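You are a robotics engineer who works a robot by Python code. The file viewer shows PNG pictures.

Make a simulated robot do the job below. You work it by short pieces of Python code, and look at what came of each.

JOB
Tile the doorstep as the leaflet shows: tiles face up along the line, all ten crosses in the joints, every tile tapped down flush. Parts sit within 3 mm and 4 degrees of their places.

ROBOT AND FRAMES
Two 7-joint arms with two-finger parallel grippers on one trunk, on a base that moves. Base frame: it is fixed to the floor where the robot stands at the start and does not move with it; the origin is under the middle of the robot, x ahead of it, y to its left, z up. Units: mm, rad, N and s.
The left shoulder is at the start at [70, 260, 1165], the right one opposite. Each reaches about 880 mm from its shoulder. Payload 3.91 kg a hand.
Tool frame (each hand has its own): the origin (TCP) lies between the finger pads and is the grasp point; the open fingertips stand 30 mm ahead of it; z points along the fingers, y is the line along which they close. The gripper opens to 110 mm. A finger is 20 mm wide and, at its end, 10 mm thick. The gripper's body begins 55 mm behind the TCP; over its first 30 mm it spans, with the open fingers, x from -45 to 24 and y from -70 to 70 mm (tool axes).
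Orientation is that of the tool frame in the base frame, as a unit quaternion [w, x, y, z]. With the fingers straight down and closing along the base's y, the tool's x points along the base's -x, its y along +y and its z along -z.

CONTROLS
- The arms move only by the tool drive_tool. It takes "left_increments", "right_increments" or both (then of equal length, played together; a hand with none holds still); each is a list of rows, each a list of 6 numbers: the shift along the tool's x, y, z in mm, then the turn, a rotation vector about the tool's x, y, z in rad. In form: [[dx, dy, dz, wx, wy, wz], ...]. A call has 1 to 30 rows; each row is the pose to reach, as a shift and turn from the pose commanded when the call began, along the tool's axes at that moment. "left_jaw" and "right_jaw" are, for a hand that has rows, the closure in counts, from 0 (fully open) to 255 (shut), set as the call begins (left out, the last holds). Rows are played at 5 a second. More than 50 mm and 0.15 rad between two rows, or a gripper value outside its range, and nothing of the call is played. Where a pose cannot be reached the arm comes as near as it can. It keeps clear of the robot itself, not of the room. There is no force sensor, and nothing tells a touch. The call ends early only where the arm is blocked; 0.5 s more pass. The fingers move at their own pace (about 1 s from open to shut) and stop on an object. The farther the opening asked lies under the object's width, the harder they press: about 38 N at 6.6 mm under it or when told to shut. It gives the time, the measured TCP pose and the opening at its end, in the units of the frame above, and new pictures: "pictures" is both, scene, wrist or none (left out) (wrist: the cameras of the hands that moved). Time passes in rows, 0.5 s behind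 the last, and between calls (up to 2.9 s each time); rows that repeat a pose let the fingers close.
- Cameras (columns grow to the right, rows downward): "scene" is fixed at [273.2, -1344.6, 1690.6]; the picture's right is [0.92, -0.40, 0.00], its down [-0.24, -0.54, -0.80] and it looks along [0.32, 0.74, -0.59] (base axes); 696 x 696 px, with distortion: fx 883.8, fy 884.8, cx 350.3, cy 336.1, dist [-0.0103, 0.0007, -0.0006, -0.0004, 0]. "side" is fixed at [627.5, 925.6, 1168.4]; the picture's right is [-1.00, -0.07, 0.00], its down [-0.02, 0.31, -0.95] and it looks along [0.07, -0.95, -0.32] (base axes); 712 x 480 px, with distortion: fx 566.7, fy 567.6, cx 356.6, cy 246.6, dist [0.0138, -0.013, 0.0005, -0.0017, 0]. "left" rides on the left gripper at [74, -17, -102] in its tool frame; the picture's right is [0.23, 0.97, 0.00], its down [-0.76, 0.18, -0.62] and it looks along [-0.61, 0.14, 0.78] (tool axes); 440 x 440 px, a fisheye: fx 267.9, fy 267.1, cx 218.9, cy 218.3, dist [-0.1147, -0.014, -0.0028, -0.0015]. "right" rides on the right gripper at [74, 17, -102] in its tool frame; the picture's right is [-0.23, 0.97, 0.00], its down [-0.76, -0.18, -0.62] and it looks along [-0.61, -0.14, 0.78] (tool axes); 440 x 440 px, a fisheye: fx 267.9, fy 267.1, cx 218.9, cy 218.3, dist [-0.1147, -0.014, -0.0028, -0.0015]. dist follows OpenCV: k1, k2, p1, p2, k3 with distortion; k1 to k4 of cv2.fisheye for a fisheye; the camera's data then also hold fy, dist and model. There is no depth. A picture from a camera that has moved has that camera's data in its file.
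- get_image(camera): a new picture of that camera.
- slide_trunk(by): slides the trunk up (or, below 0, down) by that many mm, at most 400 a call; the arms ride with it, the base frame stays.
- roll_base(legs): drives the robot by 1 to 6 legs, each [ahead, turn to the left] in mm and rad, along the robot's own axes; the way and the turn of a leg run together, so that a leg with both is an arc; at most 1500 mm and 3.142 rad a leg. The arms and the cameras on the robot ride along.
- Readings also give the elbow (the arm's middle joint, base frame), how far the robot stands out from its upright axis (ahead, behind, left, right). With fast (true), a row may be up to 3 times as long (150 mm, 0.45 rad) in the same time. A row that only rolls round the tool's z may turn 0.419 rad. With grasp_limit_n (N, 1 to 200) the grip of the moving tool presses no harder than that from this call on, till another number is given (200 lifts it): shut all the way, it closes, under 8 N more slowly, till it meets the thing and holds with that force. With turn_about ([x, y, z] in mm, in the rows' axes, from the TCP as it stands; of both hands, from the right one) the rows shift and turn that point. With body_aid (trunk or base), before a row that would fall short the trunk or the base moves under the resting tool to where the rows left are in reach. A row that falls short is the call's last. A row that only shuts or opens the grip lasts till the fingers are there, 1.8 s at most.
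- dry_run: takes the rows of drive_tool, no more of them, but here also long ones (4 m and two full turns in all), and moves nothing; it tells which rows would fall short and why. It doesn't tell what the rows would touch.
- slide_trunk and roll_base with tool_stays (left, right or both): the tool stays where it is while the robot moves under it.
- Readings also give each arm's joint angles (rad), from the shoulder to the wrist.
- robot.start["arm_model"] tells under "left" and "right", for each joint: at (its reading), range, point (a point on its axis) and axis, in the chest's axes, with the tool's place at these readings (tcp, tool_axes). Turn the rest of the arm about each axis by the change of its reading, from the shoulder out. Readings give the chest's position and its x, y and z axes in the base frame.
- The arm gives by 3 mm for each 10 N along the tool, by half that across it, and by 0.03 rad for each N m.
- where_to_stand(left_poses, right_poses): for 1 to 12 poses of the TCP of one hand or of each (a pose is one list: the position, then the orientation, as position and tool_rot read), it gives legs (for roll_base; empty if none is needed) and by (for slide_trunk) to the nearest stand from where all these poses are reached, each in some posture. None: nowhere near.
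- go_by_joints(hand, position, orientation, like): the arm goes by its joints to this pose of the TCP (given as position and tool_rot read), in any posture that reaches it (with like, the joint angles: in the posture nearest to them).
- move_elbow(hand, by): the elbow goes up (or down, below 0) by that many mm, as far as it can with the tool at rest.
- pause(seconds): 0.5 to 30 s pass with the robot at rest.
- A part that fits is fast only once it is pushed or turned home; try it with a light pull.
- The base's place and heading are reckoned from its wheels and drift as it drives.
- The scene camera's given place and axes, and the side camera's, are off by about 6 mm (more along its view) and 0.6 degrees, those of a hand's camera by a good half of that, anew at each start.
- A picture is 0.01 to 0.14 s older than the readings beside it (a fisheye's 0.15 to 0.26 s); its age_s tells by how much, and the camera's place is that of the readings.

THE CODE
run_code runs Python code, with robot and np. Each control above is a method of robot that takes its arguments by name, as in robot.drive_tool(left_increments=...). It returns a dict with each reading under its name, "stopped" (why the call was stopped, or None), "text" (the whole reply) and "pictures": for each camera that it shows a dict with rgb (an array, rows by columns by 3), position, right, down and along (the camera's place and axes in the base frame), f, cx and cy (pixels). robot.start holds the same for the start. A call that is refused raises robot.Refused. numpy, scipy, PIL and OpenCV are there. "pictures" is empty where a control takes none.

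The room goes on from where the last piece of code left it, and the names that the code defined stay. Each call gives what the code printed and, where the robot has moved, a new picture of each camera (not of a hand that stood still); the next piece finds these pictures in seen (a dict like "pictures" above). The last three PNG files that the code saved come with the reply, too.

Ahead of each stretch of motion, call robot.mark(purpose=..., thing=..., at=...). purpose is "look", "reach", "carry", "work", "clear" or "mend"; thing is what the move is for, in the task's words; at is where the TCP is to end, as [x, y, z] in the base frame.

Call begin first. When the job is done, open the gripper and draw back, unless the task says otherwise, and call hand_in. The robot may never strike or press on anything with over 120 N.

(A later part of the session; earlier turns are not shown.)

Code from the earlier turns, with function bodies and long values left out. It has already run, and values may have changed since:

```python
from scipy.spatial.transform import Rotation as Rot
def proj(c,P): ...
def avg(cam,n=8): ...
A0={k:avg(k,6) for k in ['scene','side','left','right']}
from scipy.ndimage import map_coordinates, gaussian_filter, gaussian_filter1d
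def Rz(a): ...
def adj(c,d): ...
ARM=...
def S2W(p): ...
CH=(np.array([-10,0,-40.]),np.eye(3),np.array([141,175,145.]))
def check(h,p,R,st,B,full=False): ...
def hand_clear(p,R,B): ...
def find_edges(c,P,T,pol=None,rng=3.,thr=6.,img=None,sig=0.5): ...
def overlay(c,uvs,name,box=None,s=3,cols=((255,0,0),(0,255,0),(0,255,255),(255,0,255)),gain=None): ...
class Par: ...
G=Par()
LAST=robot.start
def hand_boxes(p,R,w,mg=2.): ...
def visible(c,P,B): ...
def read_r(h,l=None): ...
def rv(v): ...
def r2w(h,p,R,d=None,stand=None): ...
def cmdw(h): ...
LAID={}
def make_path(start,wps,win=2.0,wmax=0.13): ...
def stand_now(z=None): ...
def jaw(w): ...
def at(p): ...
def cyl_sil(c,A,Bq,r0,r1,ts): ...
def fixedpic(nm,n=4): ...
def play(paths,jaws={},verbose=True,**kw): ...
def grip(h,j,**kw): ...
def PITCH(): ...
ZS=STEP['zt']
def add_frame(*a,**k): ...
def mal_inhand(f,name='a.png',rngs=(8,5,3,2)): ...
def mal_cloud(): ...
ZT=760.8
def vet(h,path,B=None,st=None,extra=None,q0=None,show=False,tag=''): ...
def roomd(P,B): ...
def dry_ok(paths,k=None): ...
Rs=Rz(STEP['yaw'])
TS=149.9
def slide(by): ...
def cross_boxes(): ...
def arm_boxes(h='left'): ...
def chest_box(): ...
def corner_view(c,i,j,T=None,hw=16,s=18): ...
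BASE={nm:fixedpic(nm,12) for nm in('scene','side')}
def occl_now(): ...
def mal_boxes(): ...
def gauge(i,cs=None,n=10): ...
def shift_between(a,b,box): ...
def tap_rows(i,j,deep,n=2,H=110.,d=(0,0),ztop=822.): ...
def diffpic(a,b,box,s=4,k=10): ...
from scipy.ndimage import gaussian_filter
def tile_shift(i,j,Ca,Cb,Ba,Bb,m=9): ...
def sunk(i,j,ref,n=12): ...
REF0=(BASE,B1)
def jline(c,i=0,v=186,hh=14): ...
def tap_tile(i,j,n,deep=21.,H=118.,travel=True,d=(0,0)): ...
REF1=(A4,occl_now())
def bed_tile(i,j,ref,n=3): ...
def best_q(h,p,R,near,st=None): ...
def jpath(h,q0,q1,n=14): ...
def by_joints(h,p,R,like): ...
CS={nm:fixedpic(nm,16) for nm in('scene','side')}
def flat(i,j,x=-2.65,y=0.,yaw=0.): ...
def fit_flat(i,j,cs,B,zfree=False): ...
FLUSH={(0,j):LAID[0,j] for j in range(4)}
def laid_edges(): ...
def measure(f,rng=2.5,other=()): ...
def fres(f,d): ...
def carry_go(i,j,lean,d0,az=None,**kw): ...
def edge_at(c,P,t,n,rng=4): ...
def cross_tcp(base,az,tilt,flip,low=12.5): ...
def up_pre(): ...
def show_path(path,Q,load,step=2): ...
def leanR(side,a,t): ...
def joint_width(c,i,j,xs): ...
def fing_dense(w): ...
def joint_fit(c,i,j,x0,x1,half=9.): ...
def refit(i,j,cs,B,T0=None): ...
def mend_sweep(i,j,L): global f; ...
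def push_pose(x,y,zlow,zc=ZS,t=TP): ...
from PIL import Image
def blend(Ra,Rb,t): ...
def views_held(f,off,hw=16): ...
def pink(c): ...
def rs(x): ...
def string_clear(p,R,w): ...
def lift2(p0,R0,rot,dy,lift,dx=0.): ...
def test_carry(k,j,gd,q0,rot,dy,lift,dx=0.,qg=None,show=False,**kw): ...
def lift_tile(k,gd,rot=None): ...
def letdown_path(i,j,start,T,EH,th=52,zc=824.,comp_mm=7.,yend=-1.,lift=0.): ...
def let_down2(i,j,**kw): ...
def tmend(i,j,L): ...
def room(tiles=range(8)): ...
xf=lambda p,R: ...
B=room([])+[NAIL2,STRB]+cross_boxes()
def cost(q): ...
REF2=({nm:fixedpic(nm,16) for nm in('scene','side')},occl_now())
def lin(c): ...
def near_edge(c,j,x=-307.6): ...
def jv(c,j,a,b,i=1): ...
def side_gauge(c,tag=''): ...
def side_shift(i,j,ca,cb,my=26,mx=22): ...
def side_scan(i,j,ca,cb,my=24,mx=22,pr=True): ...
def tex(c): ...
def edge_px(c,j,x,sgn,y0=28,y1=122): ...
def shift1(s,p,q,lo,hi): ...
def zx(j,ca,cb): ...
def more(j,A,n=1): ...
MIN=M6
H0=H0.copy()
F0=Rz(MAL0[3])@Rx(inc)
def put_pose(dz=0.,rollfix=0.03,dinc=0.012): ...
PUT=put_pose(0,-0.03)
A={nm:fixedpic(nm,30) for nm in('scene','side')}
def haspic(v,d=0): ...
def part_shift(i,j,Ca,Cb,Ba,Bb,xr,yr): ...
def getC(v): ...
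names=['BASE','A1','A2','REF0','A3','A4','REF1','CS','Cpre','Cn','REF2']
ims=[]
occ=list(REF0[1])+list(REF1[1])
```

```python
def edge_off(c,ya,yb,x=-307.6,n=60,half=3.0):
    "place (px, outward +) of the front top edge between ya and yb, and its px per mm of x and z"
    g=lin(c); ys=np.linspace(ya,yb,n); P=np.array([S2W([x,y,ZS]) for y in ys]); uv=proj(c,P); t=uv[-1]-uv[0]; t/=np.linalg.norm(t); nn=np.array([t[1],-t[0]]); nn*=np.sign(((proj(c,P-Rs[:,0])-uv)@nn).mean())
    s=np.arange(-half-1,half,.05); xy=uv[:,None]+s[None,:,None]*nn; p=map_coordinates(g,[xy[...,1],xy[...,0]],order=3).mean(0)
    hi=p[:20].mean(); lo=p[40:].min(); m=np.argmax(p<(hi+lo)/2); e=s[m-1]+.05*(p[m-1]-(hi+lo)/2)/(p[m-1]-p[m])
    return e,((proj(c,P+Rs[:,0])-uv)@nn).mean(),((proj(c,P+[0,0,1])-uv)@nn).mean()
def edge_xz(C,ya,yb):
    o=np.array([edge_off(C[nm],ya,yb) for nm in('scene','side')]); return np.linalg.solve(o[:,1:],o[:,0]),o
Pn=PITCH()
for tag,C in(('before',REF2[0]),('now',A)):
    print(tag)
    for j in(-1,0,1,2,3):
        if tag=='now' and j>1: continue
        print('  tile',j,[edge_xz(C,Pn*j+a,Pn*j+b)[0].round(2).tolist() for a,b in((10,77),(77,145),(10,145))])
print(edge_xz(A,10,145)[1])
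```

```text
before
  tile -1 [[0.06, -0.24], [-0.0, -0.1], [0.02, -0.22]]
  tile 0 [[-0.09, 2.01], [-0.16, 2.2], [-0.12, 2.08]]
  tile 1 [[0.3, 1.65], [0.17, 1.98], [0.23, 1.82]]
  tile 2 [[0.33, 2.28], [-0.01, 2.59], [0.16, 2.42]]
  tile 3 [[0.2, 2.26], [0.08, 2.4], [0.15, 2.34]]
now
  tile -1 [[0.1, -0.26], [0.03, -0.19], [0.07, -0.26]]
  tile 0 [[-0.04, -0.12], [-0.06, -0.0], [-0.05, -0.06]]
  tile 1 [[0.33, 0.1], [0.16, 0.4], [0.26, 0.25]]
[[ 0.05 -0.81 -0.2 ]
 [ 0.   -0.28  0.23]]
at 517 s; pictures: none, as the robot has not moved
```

```python
for dz in(-54,-108,-162):
    st=stand_now(LAST['chest position'][2]+dz)
    for h in ARM:
        p,R=cmdw(h); _=vet(h,[(p+[0,0,dz],R)],B=B,st=st,extra=mal_cloud() if h=='right' else None,tag='%d '%dz)
st=stand_now(1105); Rc=Rz(st[2]); pc=np.array([st[0],st[1],st[3]])
cc=np.array([[a,b,-1] for a in np.linspace(-1,1,9) for b in np.linspace(-1,1,9)])*CH[2]+CH[0]; print('chest underside to room',roomd(cc@Rc.T+pc,B).min())
fr=add_frame('right',avg('right',6),LAST['right_grip_width']); M7=mal_inhand(fr,name=None); print(M7['p']-MIN['p'])
```

```text
-54 left 1 rows: joint margin 0.43@0, chest 99@0, arm-room 250@0, hand-room 233@0, load-room 99@0, miss 0.0 mm 0.000 rad end q [-0.21  1.92 -1.25  1.39  1.03 -0.25 -0.63] max dq 0.01
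-54 right 1 rows: joint margin 0.61@0, chest 103@0, arm-room 142@0, hand-room 130@0, load-room 73@0, miss 0.0 mm 0.000 rad end q [ 1.52  0.3  -1.96  0.94 -0.57  0.99 -2.21] max dq 0.01
-108 left 1 rows: joint margin 0.43@0, chest 99@0, arm-room 198@0, hand-room 182@0, load-room 99@0, miss 0.0 mm 0.000 rad end q [-0.21  1.92 -1.25  1.39  1.03 -0.25 -0.63] max dq 0.01
-108 right 1 rows: joint margin 0.61@0, chest 103@0, arm-room 142@0, hand-room 85@0, load-room 51@0, miss 0.0 mm 0.000 rad end q [ 1.52  0.3  -1.96  0.94 -0.57  0.99 -2.21] max dq 0.01
-162 left 1 rows: joint margin 0.43@0, chest 99@0, arm-room 147@0, hand-room 133@0, load-room 99@0, miss 0.0 mm 0.000 rad end q [-0.21  1.92 -1.25  1.39  1.03 -0.25 -0.63] max dq 0.01
-162 right 1 rows: joint margin 0.61@0, chest 103@0, arm-room 103@0, hand-room 39@0, load-room 31@0, miss 0.0 mm 0.000 rad end q [ 1.52  0.3  -1.96  0.94 -0.57  0.99 -2.21] max dq 0.01
chest underside to room 98.80754499268255
mallet in hand: turn deg [-6.9  -6.07  0.98] head shift [ -0.07  -0.35 -16.3 ] rms 0.75
[-4.22 -1.21 -1.24]
at 517 s; pictures: none, as the robot has not moved
```

```python
robot.mark(purpose='carry',thing='mallet',at=at(PUT[0]))
r=slide(-162)
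print(cmdw('right')[0]-PUT[0])
```

```text
None chest 1267.1 -> 1105.8 [-614.0, 326.0] [array([ 0.67, -1.45, -0.4 ]), array([-2.52, -4.65, -0.35])]
[ 0.07 -0.03 35.  ]
at 520 s; pictures: scene, right, left, side
```

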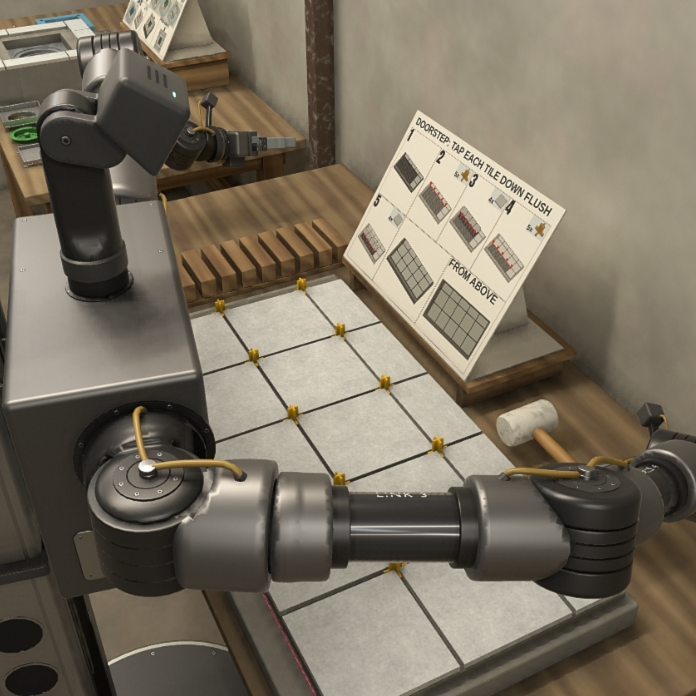

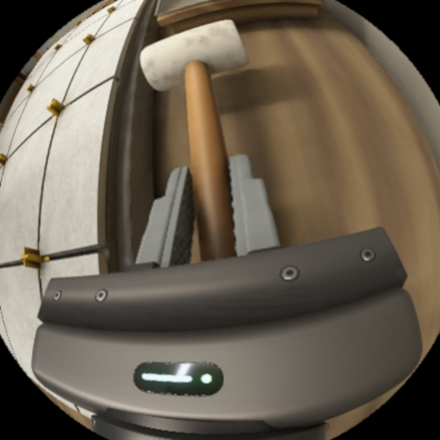

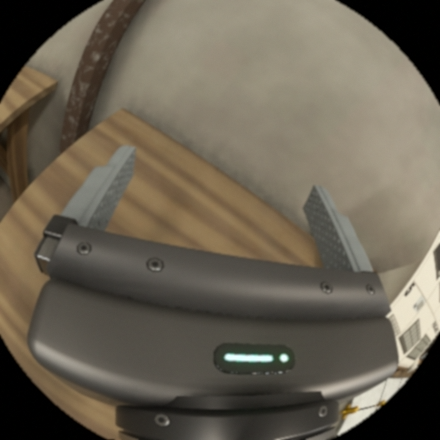

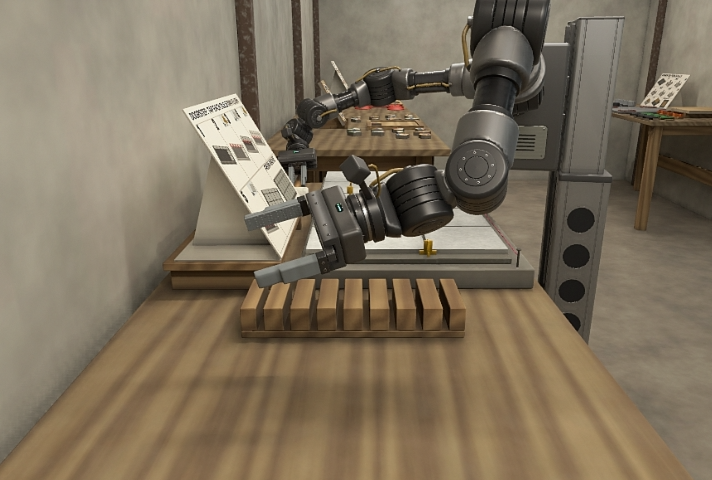

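```python
C=fixedpic('scene',12); c0=adj(A0['scene'],G.v['scene']); c0['rgb']=A0['scene']['rgb']
fr=add_frame('right',avg('right',8),LAST['right_grip_width']); M8=mal_inhand(fr,name='a.png'); print(M8['p']-MIN['p'])
R_,Lh=G.v['mals'][:2]
def head_geo(c,H,F):
    P,T=cyl_sil(c,H-F[:,0]*Lh,H+F[:,0]*Lh,R_,R_,np.linspace(.15,.85,8)); P=list(P);T=list(T)
    for s in(-1,1):
        Cc=H+s*F[:,0]*Lh; v=c['position']-Cc; fac=s*(v@F[:,0])>0; v=v-(v@F[:,0])*F[:,0]; v/=np.linalg.norm(v); w=np.cross(F[:,0],v); v=-v if fac else v
        for a in np.linspace(-.9,.9,7): P.append(Cc+(R_-1.)*(np.cos(a)*v+np.sin(a)*w)); T.append(-np.sin(a)*v+np.cos(a)*w)
    return np.array(P),np.array(T)
p,R=cmdw('right'); pm,Rm=r2w('right',*read_r('right')); print('read-cmd',pm-p)
ims=[]
for M in(MIN,M8):
    H=p+R@M['p']; F=R@M['F']; print(H,F[:,0],F[:,1]); ims.append(overlay(C,[proj(C,head_geo(C,H,F)[0])],None,(485,385,575,475),5))
ims.append(overlay(c0,[proj(c0,head_geo(c0,H0,F0)[0])],None,(480,400,570,490),5))
Image.fromarray(np.hstack(ims)).save('s1.png')
```

```text
mallet in hand: turn deg [-9.6  -5.86  0.81] head shift [  0.27   1.47 -24.24] rms 0.82
[-8.58 -0.88  5.65]
read-cmd [-3.09 -4.3  -0.35]
[ 905.81 -533.89  822.  ] [1.   0.06 0.03] [-0.07  1.    0.05]
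[ 904.05 -534.59  811.87] [1.   0.08 0.01] [-0.08  1.   -0.02]
at 520 s; pictures: a.png, s1.png
```

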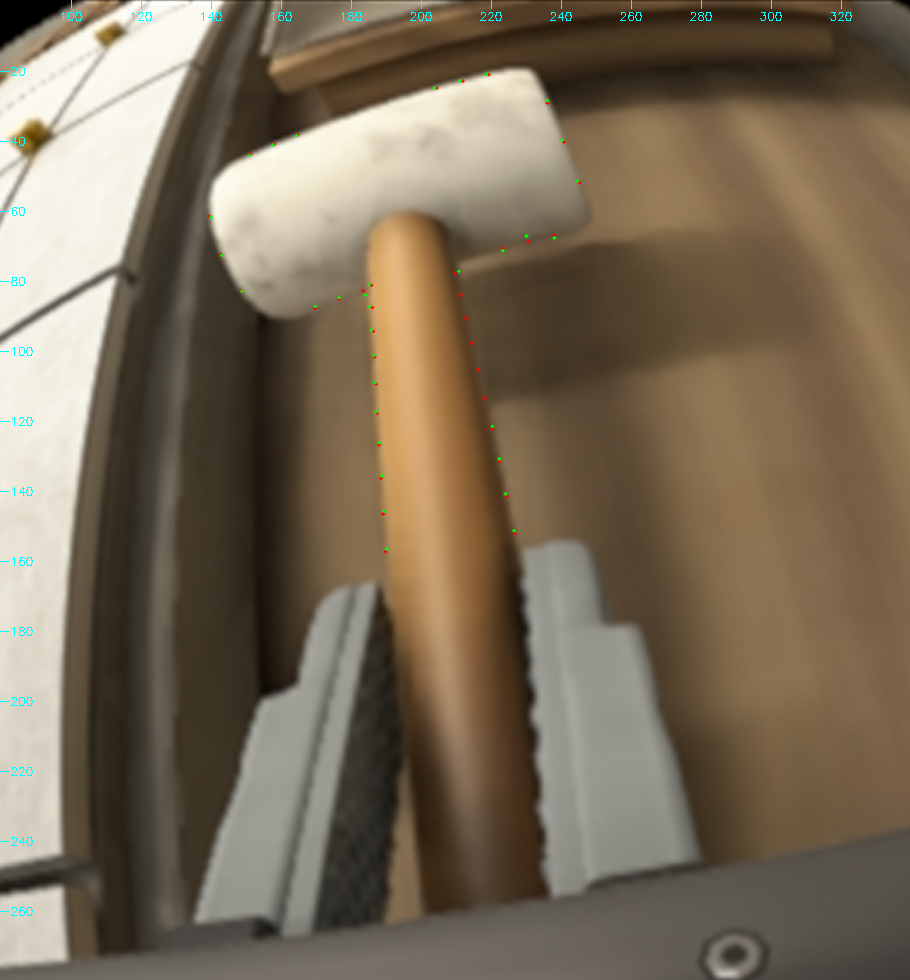

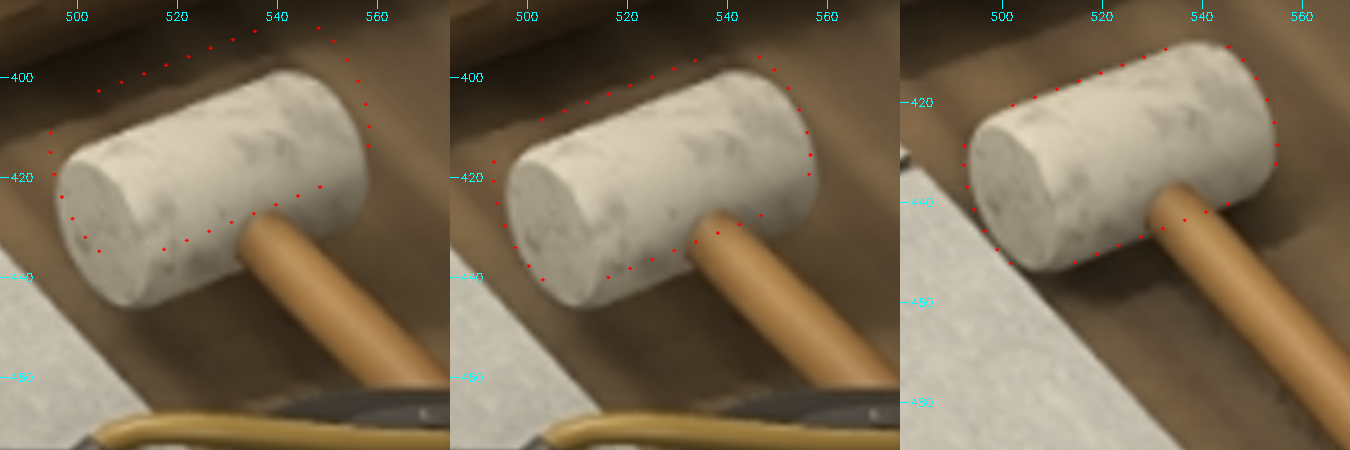

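```python
H=pm+Rm@M8['p']; F=Rm@M8['F']; print('by reading',H,F[:,1])
def fit_head(C,H,F,sig=(4,4,4)):
    Q=Par(); Q.add('x',np.zeros(6),[*sig,.03,.03,.03])
    for rg in(5,3,1.5):
        g=lambda x:head_geo(C,H+x[:3],rv(x[3:])@F); P,T=g(Q.v['x']); ok,uv,n,b=find_edges(C,P,T,None,rng=rg,thr=5)
        Q.solve(lambda d:[((proj(C,g(d['x'])[0][ok])-uv[ok])*n[ok]).sum(1)/0.4])
    x=Q.v['x']; print('head',H+x[:3],'d',x[:3],x[3:],'rms',Q.rms); return H+x[:3],rv(x[3:])@F
Hh,Fh=fit_head(C,H,F)
MIN=M8
for di in(0.012,0.03,0.045):
    p,R=put_pose(0,-0.02,di); Bx=hand_boxes(p,R,44,0.)
    print(di,p.round(1),R[2].round(3),'turn',np.degrees(Rot.from_matrix(PUT[1].T@R).magnitude()).round(1),[round(float(min((b[0]+b[1]@(np.array(s)*b[2]))[2] for s in [(a,b_,c) for a in(-1,1) for b_ in(-1,1) for c in (-1,1)])-ZT),1) for b in Bx],check('right',p,R,stand_now(),B,True))
print(PUT[0])
```

```text
by reading [ 900.77 -538.98  810.92] [-0.08  1.   -0.03]
head [ 907.11 -537.03  804.64] d [ 6.34  1.95 -6.28] [-0.01  0.06  0.06] rms 0.9250173224125219
0.012 [ 916.4 -679.1  793.2] [ 0.84 -0.08 -0.54] turn 4.2 [11.7, 9.7, 23.2, 44.4, 5.3, 18.2, 39.2] (np.float64(0.2813677851627487), array([ 1.48,  0.29, -2.25,  0.93,  0.07,  1.04, -1.8 ]), np.float64(102.89334628537588), np.float64(66.11276324860467), np.float64(42.2051677744123))
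0.03 [ 916.4 -679.   795.8] [ 0.83 -0.08 -0.55] turn 3.2 [15.4, 12.0, 25.9, 47.8, 7.6, 20.8, 42.5] (np.float64(0.29502858124225895), array([ 1.5 ,  0.29, -2.27,  0.94,  0.07,  1.02, -1.79]), np.float64(103.03221091733772), np.float64(69.7011158573063), np.float64(44.25428718633884))
0.045 [ 916.4 -678.8  798. ] [ 0.82 -0.08 -0.56] turn 2.4 [18.5, 13.9, 28.1, 50.5, 9.5, 23.0, 45.3] (np.float64(0.3061799598920417), array([ 1.51,  0.29, -2.24,  0.96, -0.  ,  1.01, -1.84]), np.float64(103.37972854810127), np.float64(72.77964452695356), np.float64(45.926993983806256))
[ 917.18 -678.82  793.61]
at 520 s; pictures: none, as the robot has not moved
```

```python
PUT=put_pose(0,-0.02,0.016); print(PUT[0])
path=make_path(cmdw('right'),[(*PUT,9,0.03)],win=2.0); _=vet('right',path,B=B); dry_ok({'right':path})
robot.mark(purpose='carry',thing='mallet',at=at(PUT[0]))
r=play({'right':path})
C=fixedpic('scene',8); fr=add_frame('right',avg('right',8),LAST['right_grip_width']); M9=mal_inhand(fr,name='a.png')
pm,Rm=r2w('right',*read_r('right')); H=pm+Rm@M9['p']; F=Rm@M9['F']; print('head',H,'handle dir',F[:,1],'axis',F[:,0],'handle end z',(H-248*F[:,1])[2]-10.5-ZT)
Image.fromarray(np.hstack([overlay(c,[proj(c,head_geo(c,H0,F0)[0])],None,(470,395,590,515),5) for c in(C,c0)])).save('s1.png')
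```

```text
[ 916.38 -679.12  793.76]
right 6 rows: joint margin 0.60@0, chest 99@0, arm-room 67@5, hand-room 18@5, load-room 99@0, miss 0.0 mm 0.000 rad end q [ 1.43  0.29 -1.95  0.87 -0.49  1.02 -2.23] max dq 0.02
dry: every row is in reach
right t 521.4 err [-1.47 -5.77  1.09] mrad [ 0.88  2.64 -1.69] w 21.7 q [1.429, 0.304, -1.953, 0.883, -0.487, 1.021, -2.229] chest z 1105.7
mallet in hand: turn deg [-11.02  -6.42   1.07] head shift [  0.65   0.14 -24.56] rms 0.87
head [ 904.18 -540.58  787.27] handle dir [-0.07  1.    0.02] axis [1.   0.07 0.03] handle end z 11.240820032747024
at 521 s; pictures: scene, right, side, a.png, s1.png
```

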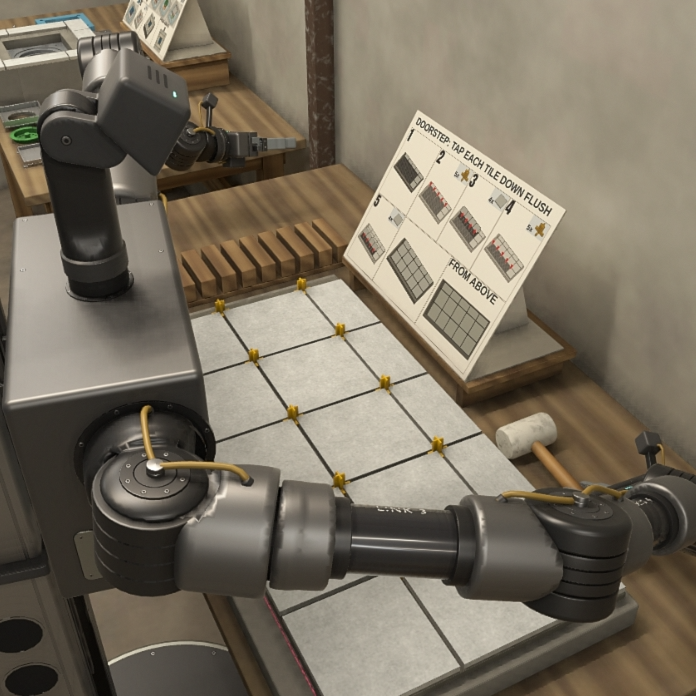

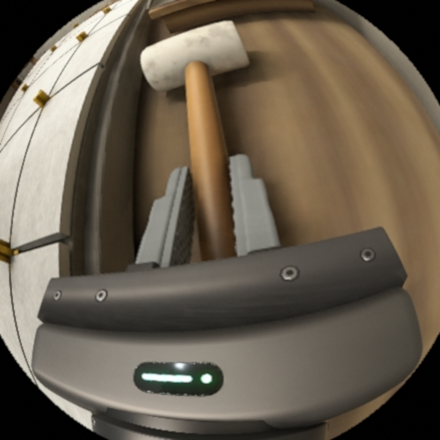

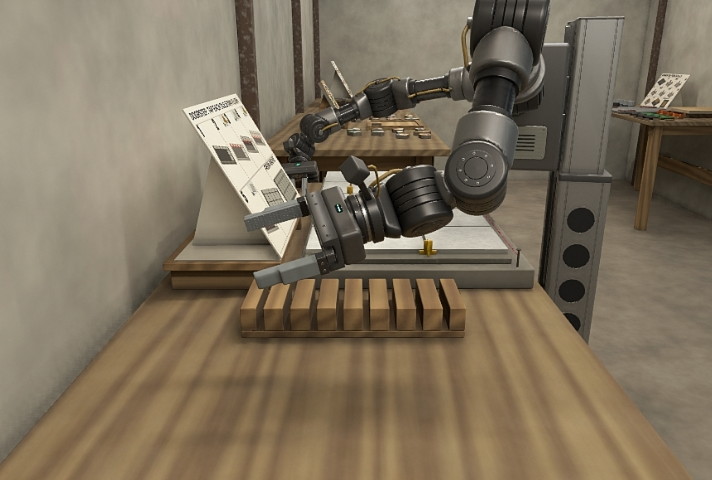

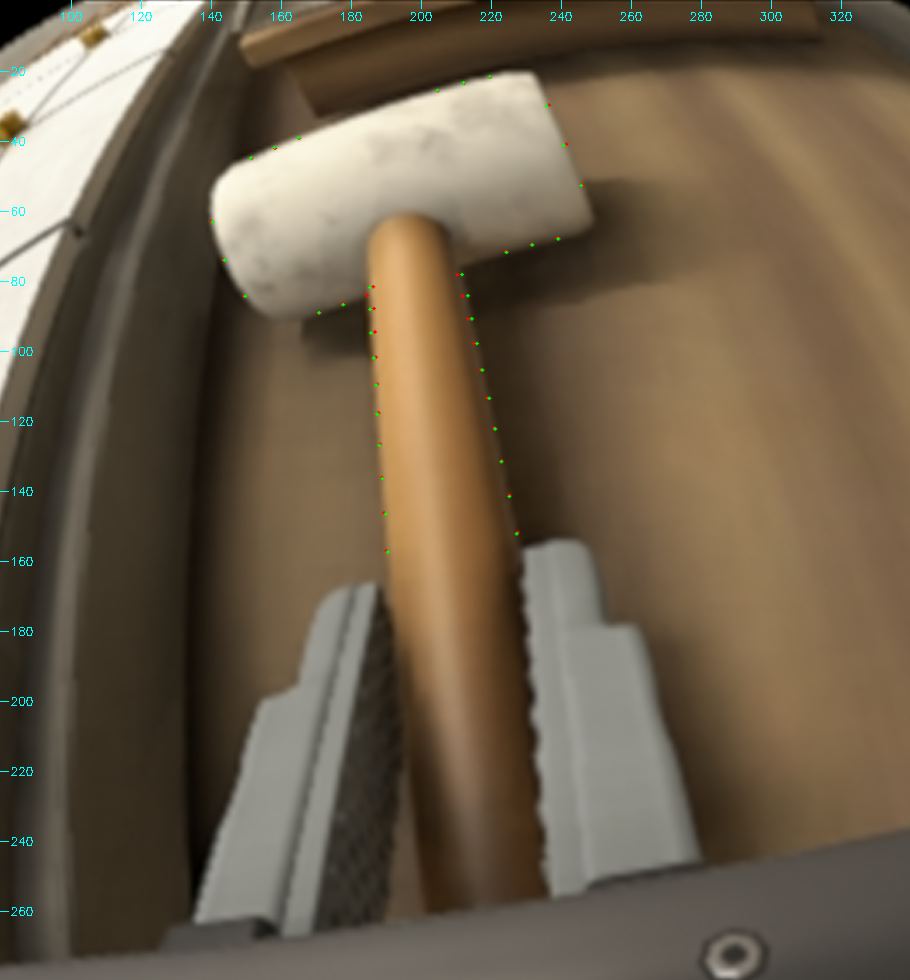

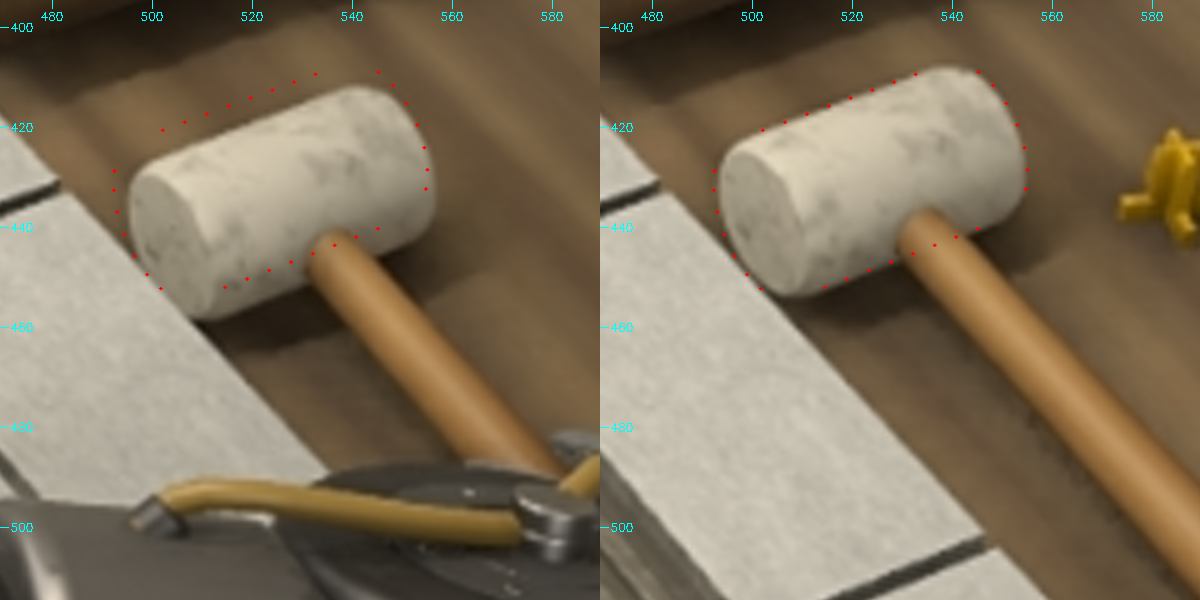

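```python
A5={nm:fixedpic(nm,24) for nm in('scene','side')}; oc=occl_now()
for i,j in((1,1),(1,2),(1,3),(0,1),(0,2),(0,3)):
    try: tile_shift(i,j,REF2[0],A5,REF2[1],oc)
    except Exception as e: print(i,j,e)
row=lambda c,L:np.hstack([corner_view(c,i,j,hw=14,s=10)[:,:280] for i,j in L])
Image.fromarray(np.vstack([row(A['scene'],[(0,0),(0,1)]+[(1,0),(1,1)]+[(0,4)]),row(A5['scene'],[(0,2),(0,3),(1,2),(1,3),(1,4)])])).save('s1.png')
Image.fromarray(np.clip(A5['scene']['rgb'][260:500,185:500],0,255).astype(np.uint8)).resize((1260,960),Image.LANCZOS).save('s2.png')
```

```text
(1, 1) shift px [-0.09  0.82] n 82 -> sunk 1.52, x -0.22 (y=0); pure sinking would be [0.03 0.51] per mm; x [ 0.63 -0.21] y [-0.27 -0.41]
(1, 2) shift px [0.09 1.  ] n 2374 -> sunk 1.99, x -0.00 (y=0); pure sinking would be [0.05 0.5 ] per mm; x [ 0.61 -0.19] y [-0.24 -0.38]
(1, 3) shift px [0.02 0.72] n 813 -> sunk 1.44, x -0.10 (y=0); pure sinking would be [0.05 0.49] per mm; x [ 0.57 -0.17] y [-0.21 -0.32]
(0, 1) shift px [-0. -0.] n 2928 -> sunk -0.00, x -0.00 (y=0); pure sinking would be [-0.    0.51] per mm; x [ 0.6  -0.21] y [-0.31 -0.4 ]
(0, 2) shift px [-0. -0.] n 4815 -> sunk -0.00, x -0.00 (y=0); pure sinking would be [0.02 0.5 ] per mm; x [ 0.57 -0.18] y [-0.27 -0.35]
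(0, 3) shift px [0. 0.] n 4800 -> sunk 0.00, x 0.00 (y=0); pure sinking would be [0.03 0.48] per mm; x [ 0.54 -0.15] y [-0.23 -0.3 ]
at 521 s; pictures: s1.png, s2.png
```

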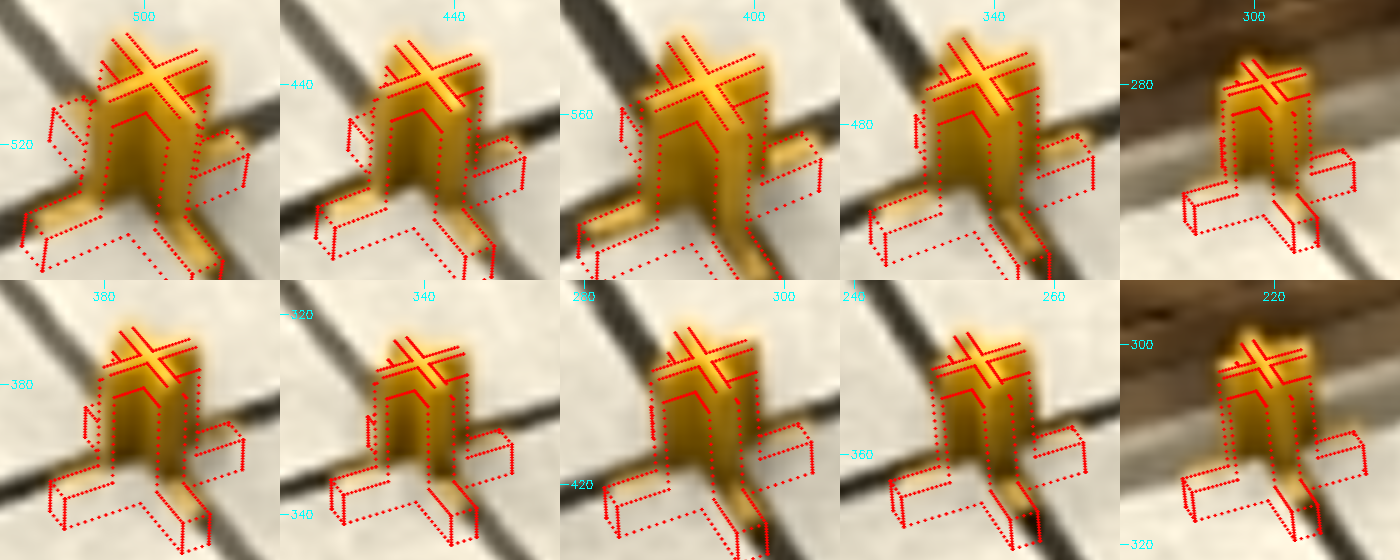

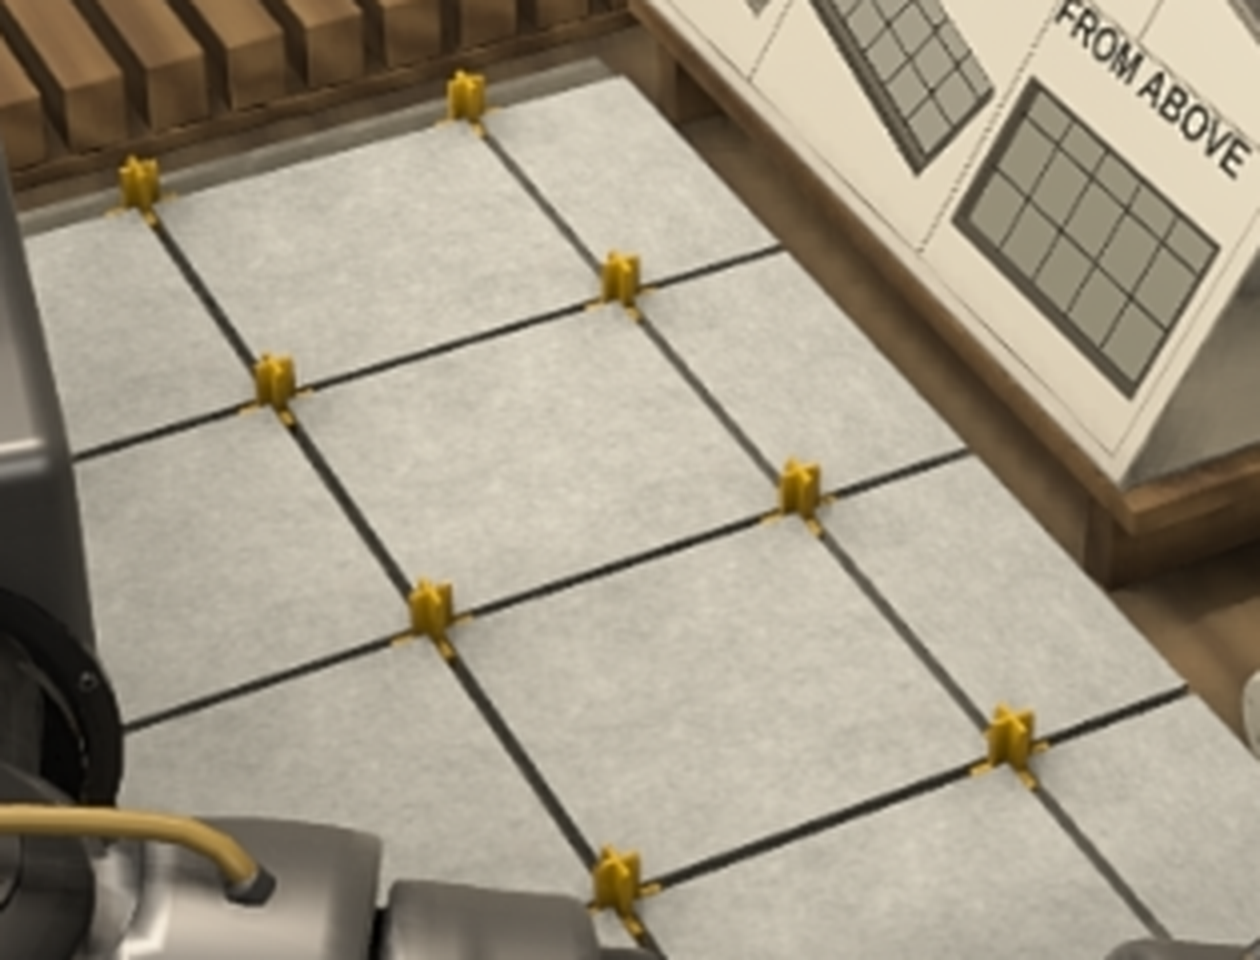

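```python
p0,R0=cmdw('right'); up=(p0+[0,-25,75],R0)
for tgt,yaw in(((830,-830,1020),-0.4),((800,-860,1020),-0.6),((850,-800,1000),-0.3),((760,-880,1030),-0.7)):
    path=make_path((p0,R0),[(*up,25),(np.array(tgt,float),Rz(yaw)@R0,44)]); _=vet('right',path,B=B,tag=str(tgt))
```

```text
(830, -830, 1020)right 11 rows: joint margin 0.62@0, chest 99@0, arm-room 70@0, hand-room 20@0, load-room 99@0, miss 0.0 mm 0.000 rad end q [ 1.76  0.98 -1.65  1.7  -0.7   0.65 -1.79] max dq 0.16
(800, -860, 1020)right 11 rows: joint margin 0.61@10, chest 99@0, arm-room 71@0, hand-room 21@0, load-room 99@0, miss 0.0 mm 0.000 rad end q [ 1.75  1.15 -1.6   1.9  -0.68  0.46 -1.64] max dq 0.20
(850, -800, 1000)right 10 rows: joint margin 0.62@0, chest 99@0, arm-room 70@0, hand-room 20@0, load-room 99@0, miss 0.0 mm 0.000 rad end q [ 1.73  0.87 -1.69  1.6  -0.68  0.71 -1.87] max dq 0.15
(760, -880, 1030)right 12 rows: joint margin 0.46@11, chest 99@0, arm-room 71@0, hand-room 21@0, load-room 99@0, miss 0.0 mm 0.000 rad end q [ 1.78  1.29 -1.57  2.06 -0.71  0.38 -1.55] max dq 0.21
at 521 s; pictures: none, as the robot has not moved
```

```python
tgt=np.array([810.,-850,1020]); full=make_path((p0,R0),[(*up,25),(tgt,Rz(-0.5)@R0,44)]); _=vet('right',full,B=B); dry_ok({'right':full})
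robot.mark(purpose='clear',thing='mallet',at=at(tgt))
r=grip('right',jaw(50))
assert r['right_grip_width']>44
r=play({'right':full},{'right':jaw(70)})
```

```text
right 11 rows: joint margin 0.62@0, chest 99@0, arm-room 71@0, hand-room 21@0, load-room 99@0, miss 0.0 mm 0.000 rad end q [ 1.76  1.09 -1.63  1.81 -0.69  0.56 -1.72] max dq 0.18
dry: every row is in reach
right t 522.1 err [-1.3  -5.54  0.99] mrad [ 0.88  2.64 -1.69] w 50.1 q [1.429, 0.302, -1.953, 0.88, -0.485, 1.023, -2.229] chest z 1105.7
right t 524.8 err [-3.72 -2.47 -0.35] mrad [-2.13  1.71  0.96] w 70.0 q [1.752, 1.098, -1.604, 1.82, -0.712, 0.56, -1.723] chest z 1103.3
at 525 s; pictures: scene, right, side
```

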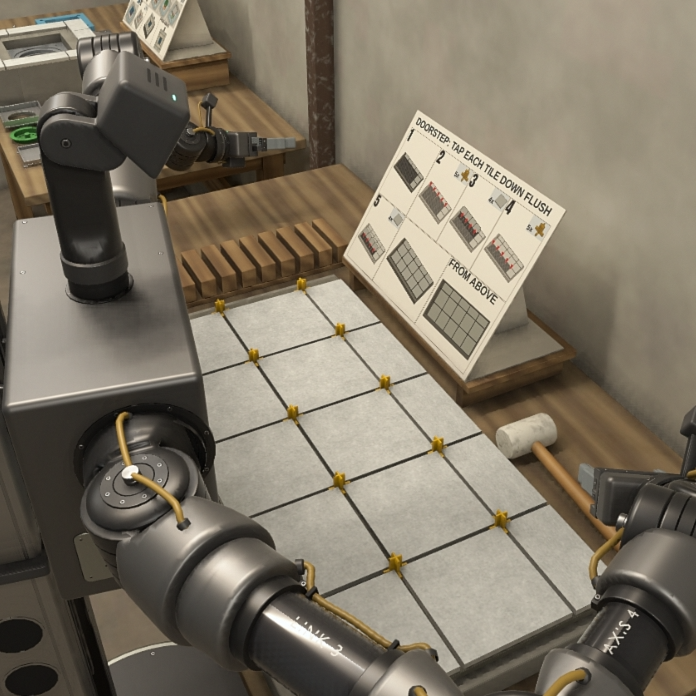

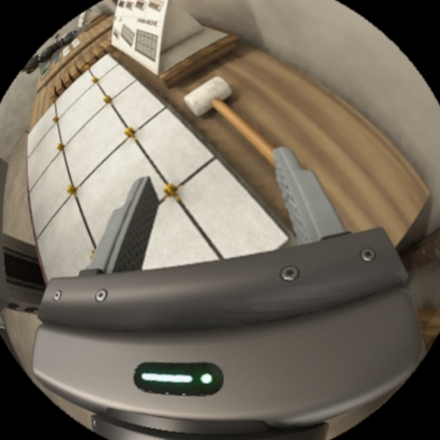

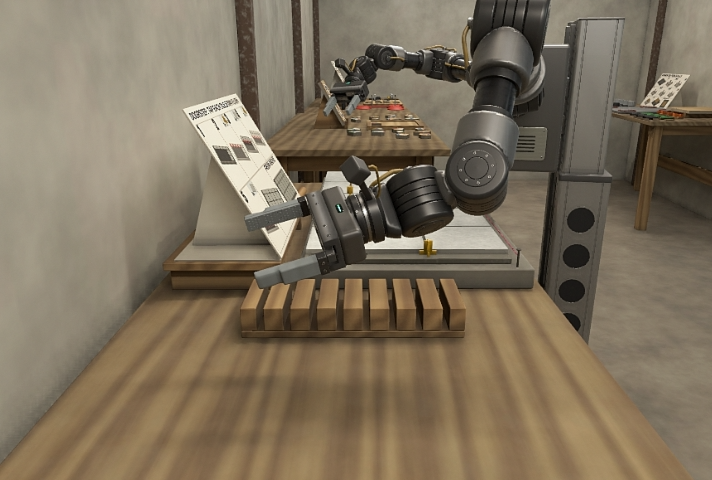

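```python
AF={nm:fixedpic(nm,20) for nm in('scene','side')}
oc=cross_boxes()+arm_boxes()+arm_boxes('right')+[chest_box()]+hand_boxes(*cmdw('right'),70,8.)
for i in(0,1):
    for j in range(4):
        try: refit(i,j,REF2[0] if i==1 and False else AF,oc)
        except Exception as e: print(i,j,e)
print('near row in the clear pre-tap picture (sideways shift since: <=0.2 mm)')
Hf,Ff=fit_head(AF['scene'],H0+[0,-8,0],F0,sig=(8,8,.2)); print('mallet moved',Hf-H0,'turn deg',np.degrees(Rot.from_matrix(Ff@F0.T).as_rotvec()))
a=np.clip(AF['scene']['rgb'],0,255); b=np.clip(np.asarray(A0['scene']['rgb'],float),0,255)
Image.fromarray(np.hstack([b,a]).astype(np.uint8)).save('s1.png')
Image.fromarray((0.5*a+0.5*b)[90:620,170:696].astype(np.uint8)).resize((1052,1060),Image.LANCZOS).save('s2.png')
print(LAST['left_grip_width'],LAST['right_grip_width'],[hand_clear(*cmdw(h),B) for h in ARM])
```

```text
(0, 0) x -2.22 y 0.35 yaw 2.5 mrad rms 0.42 [56]
(0, 1) x -2.34 y 0.62 yaw -0.1 mrad rms 0.35 [54]
(0, 2) x -2.13 y 0.42 yaw -0.4 mrad rms 0.31 [54]
(0, 3) x -2.14 y 0.46 yaw -0.3 mrad rms 0.37 [54]
1 0 (1, 0)
1 1 (1, 1)
1 2 (1, 2)
1 3 (1, 3)
near row in the clear pre-tap picture (sideways shift since: <=0.2 mm)
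head [ 903.47 -544.22  785.76] d [-2.27 -2.36 -0.04] [-0.01  0.09  0.07] rms 1.1049090041007212
mallet moved [ -2.27 -10.36  -0.04] turn deg [-0.36  5.43  3.99]
110.0 70.0 [np.float64(133.01791575806212), np.float64(199.50503905612857)]
at 525 s; pictures: s1.png, s2.png
```

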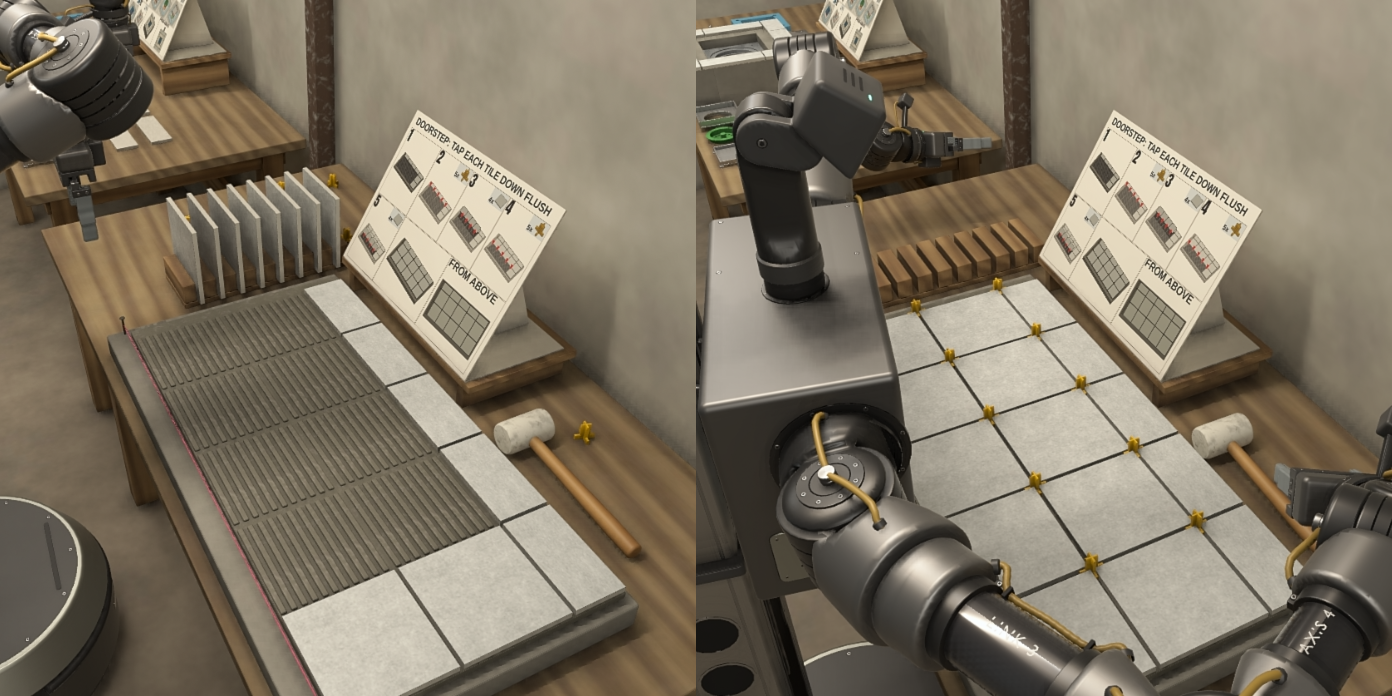

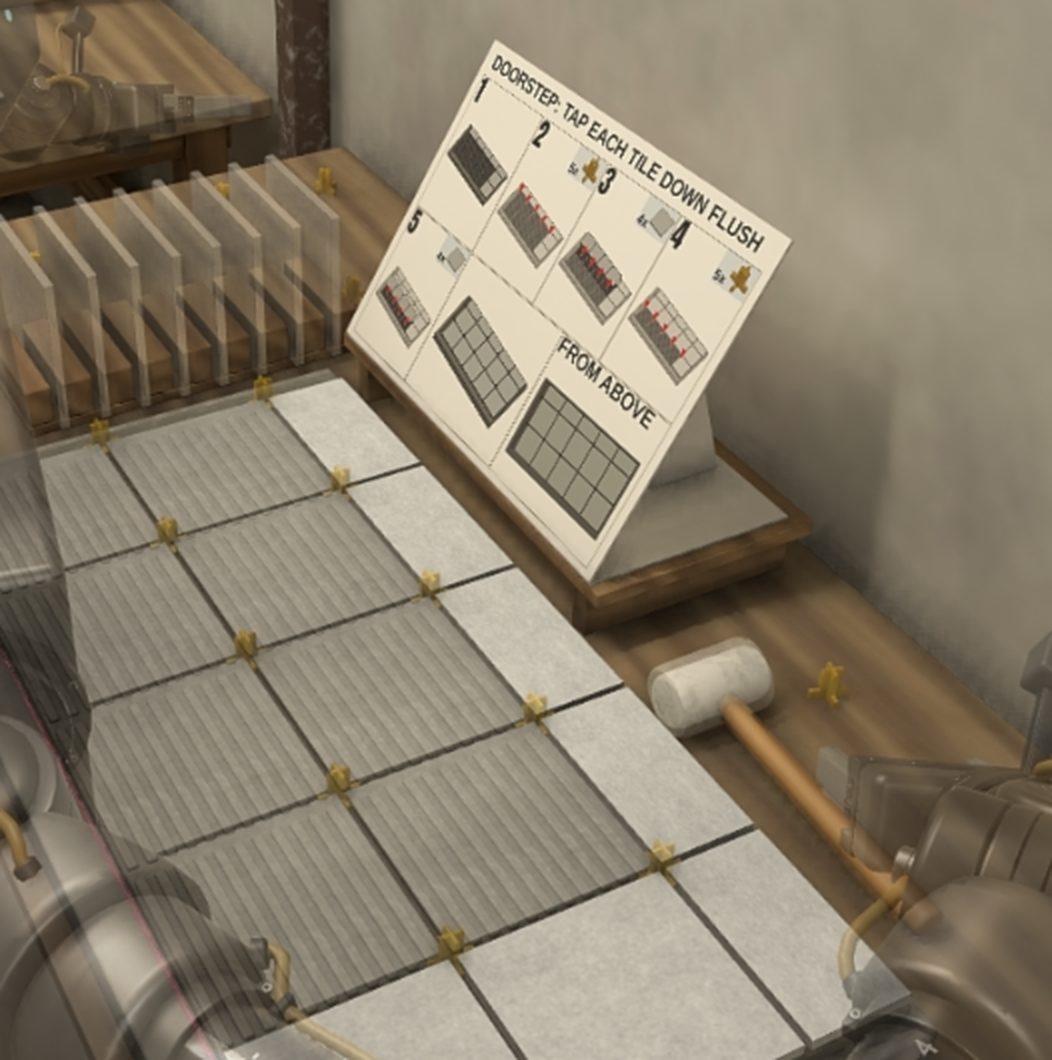

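```python
print('nominal x: minus half a joint =',-(PITCH()-TS)/2)
for j in range(4):
    T0=(S2W([-PITCH()*1.5,PITCH()*(j+.5),FLUSH[0,j][0][2]]),)+tuple(FLUSH[0,j][1:])
    try: refit(1,j,A if j==0 else AF,cross_boxes() if j==0 else oc,T0)
    except Exception as e: print(j,repr(e))
a=np.clip(A['side']['rgb'],0,255); b=np.clip(np.asarray(A0['side']['rgb'],float),0,255)
Image.fromarray(np.vstack([b[220:360,220:560],a[220:360,220:560]]).astype(np.uint8)).resize((1360,1120),Image.LANCZOS).save('s1.png')
```

```text
nominal x: minus half a joint = -2.6641947427507517
(1, 0) x -2.80 y 1.27 yaw -0.0 mrad rms 0.26 [57]
(1, 1) x -2.36 y 0.83 yaw 2.2 mrad rms 0.30 [34]
(1, 2) x -2.33 y 0.86 yaw 6.0 mrad rms 0.28 [36]
(1, 3) x -2.19 y 1.19 yaw 3.4 mrad rms 0.32 [26]
at 525 s; pictures: s1.png
```

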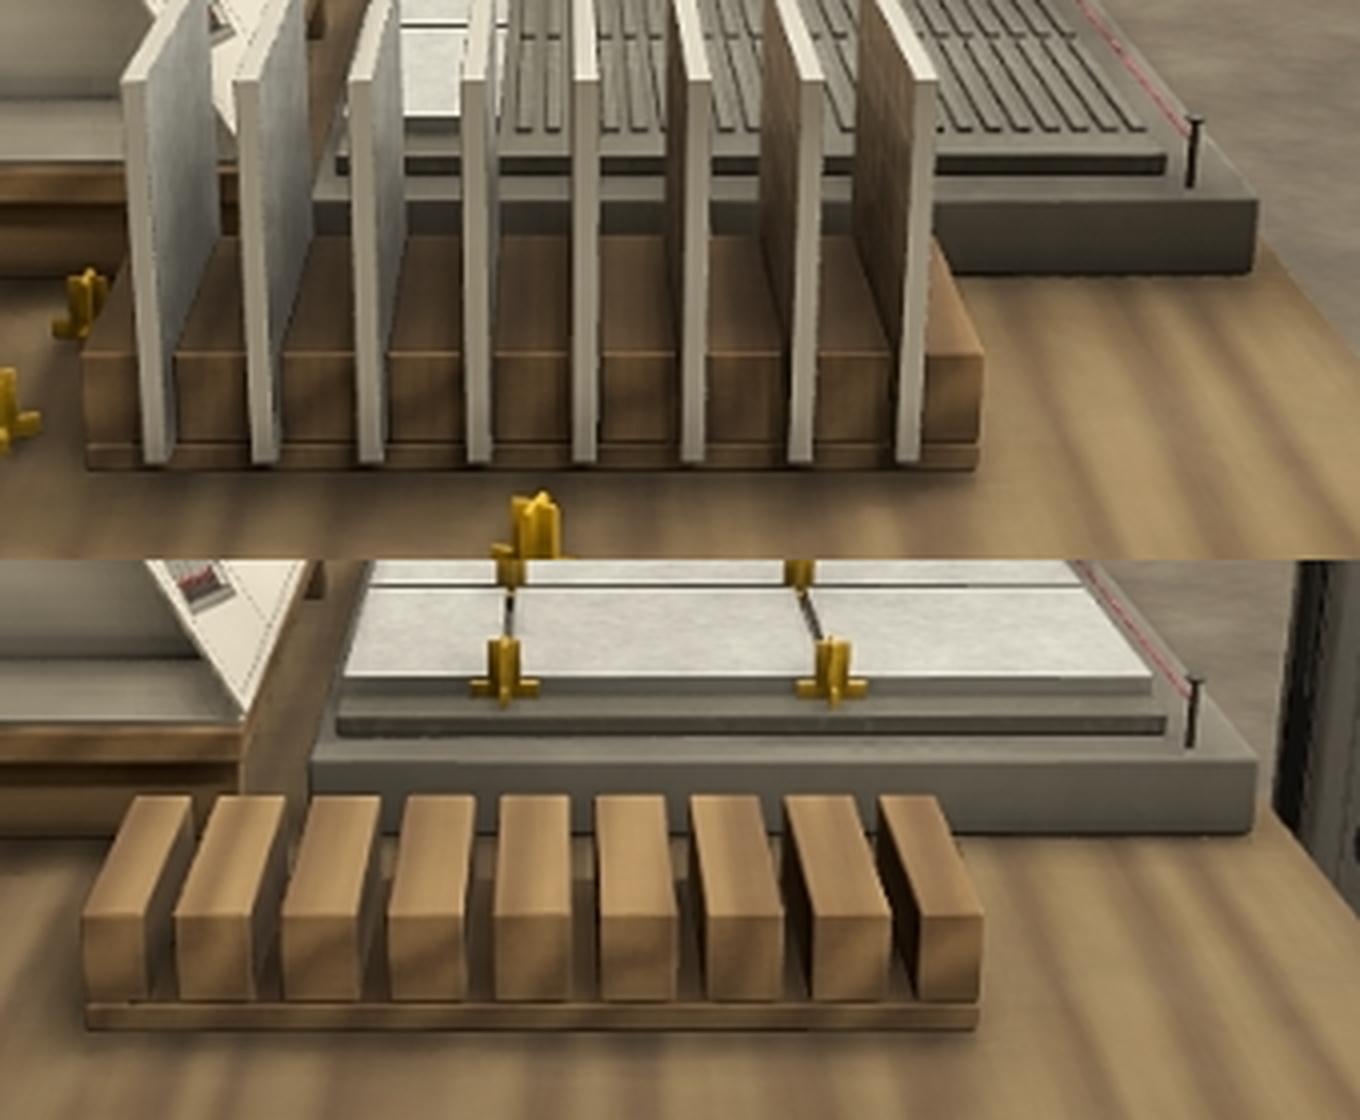

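Request:
hand_in()

```text
Handed in.
```

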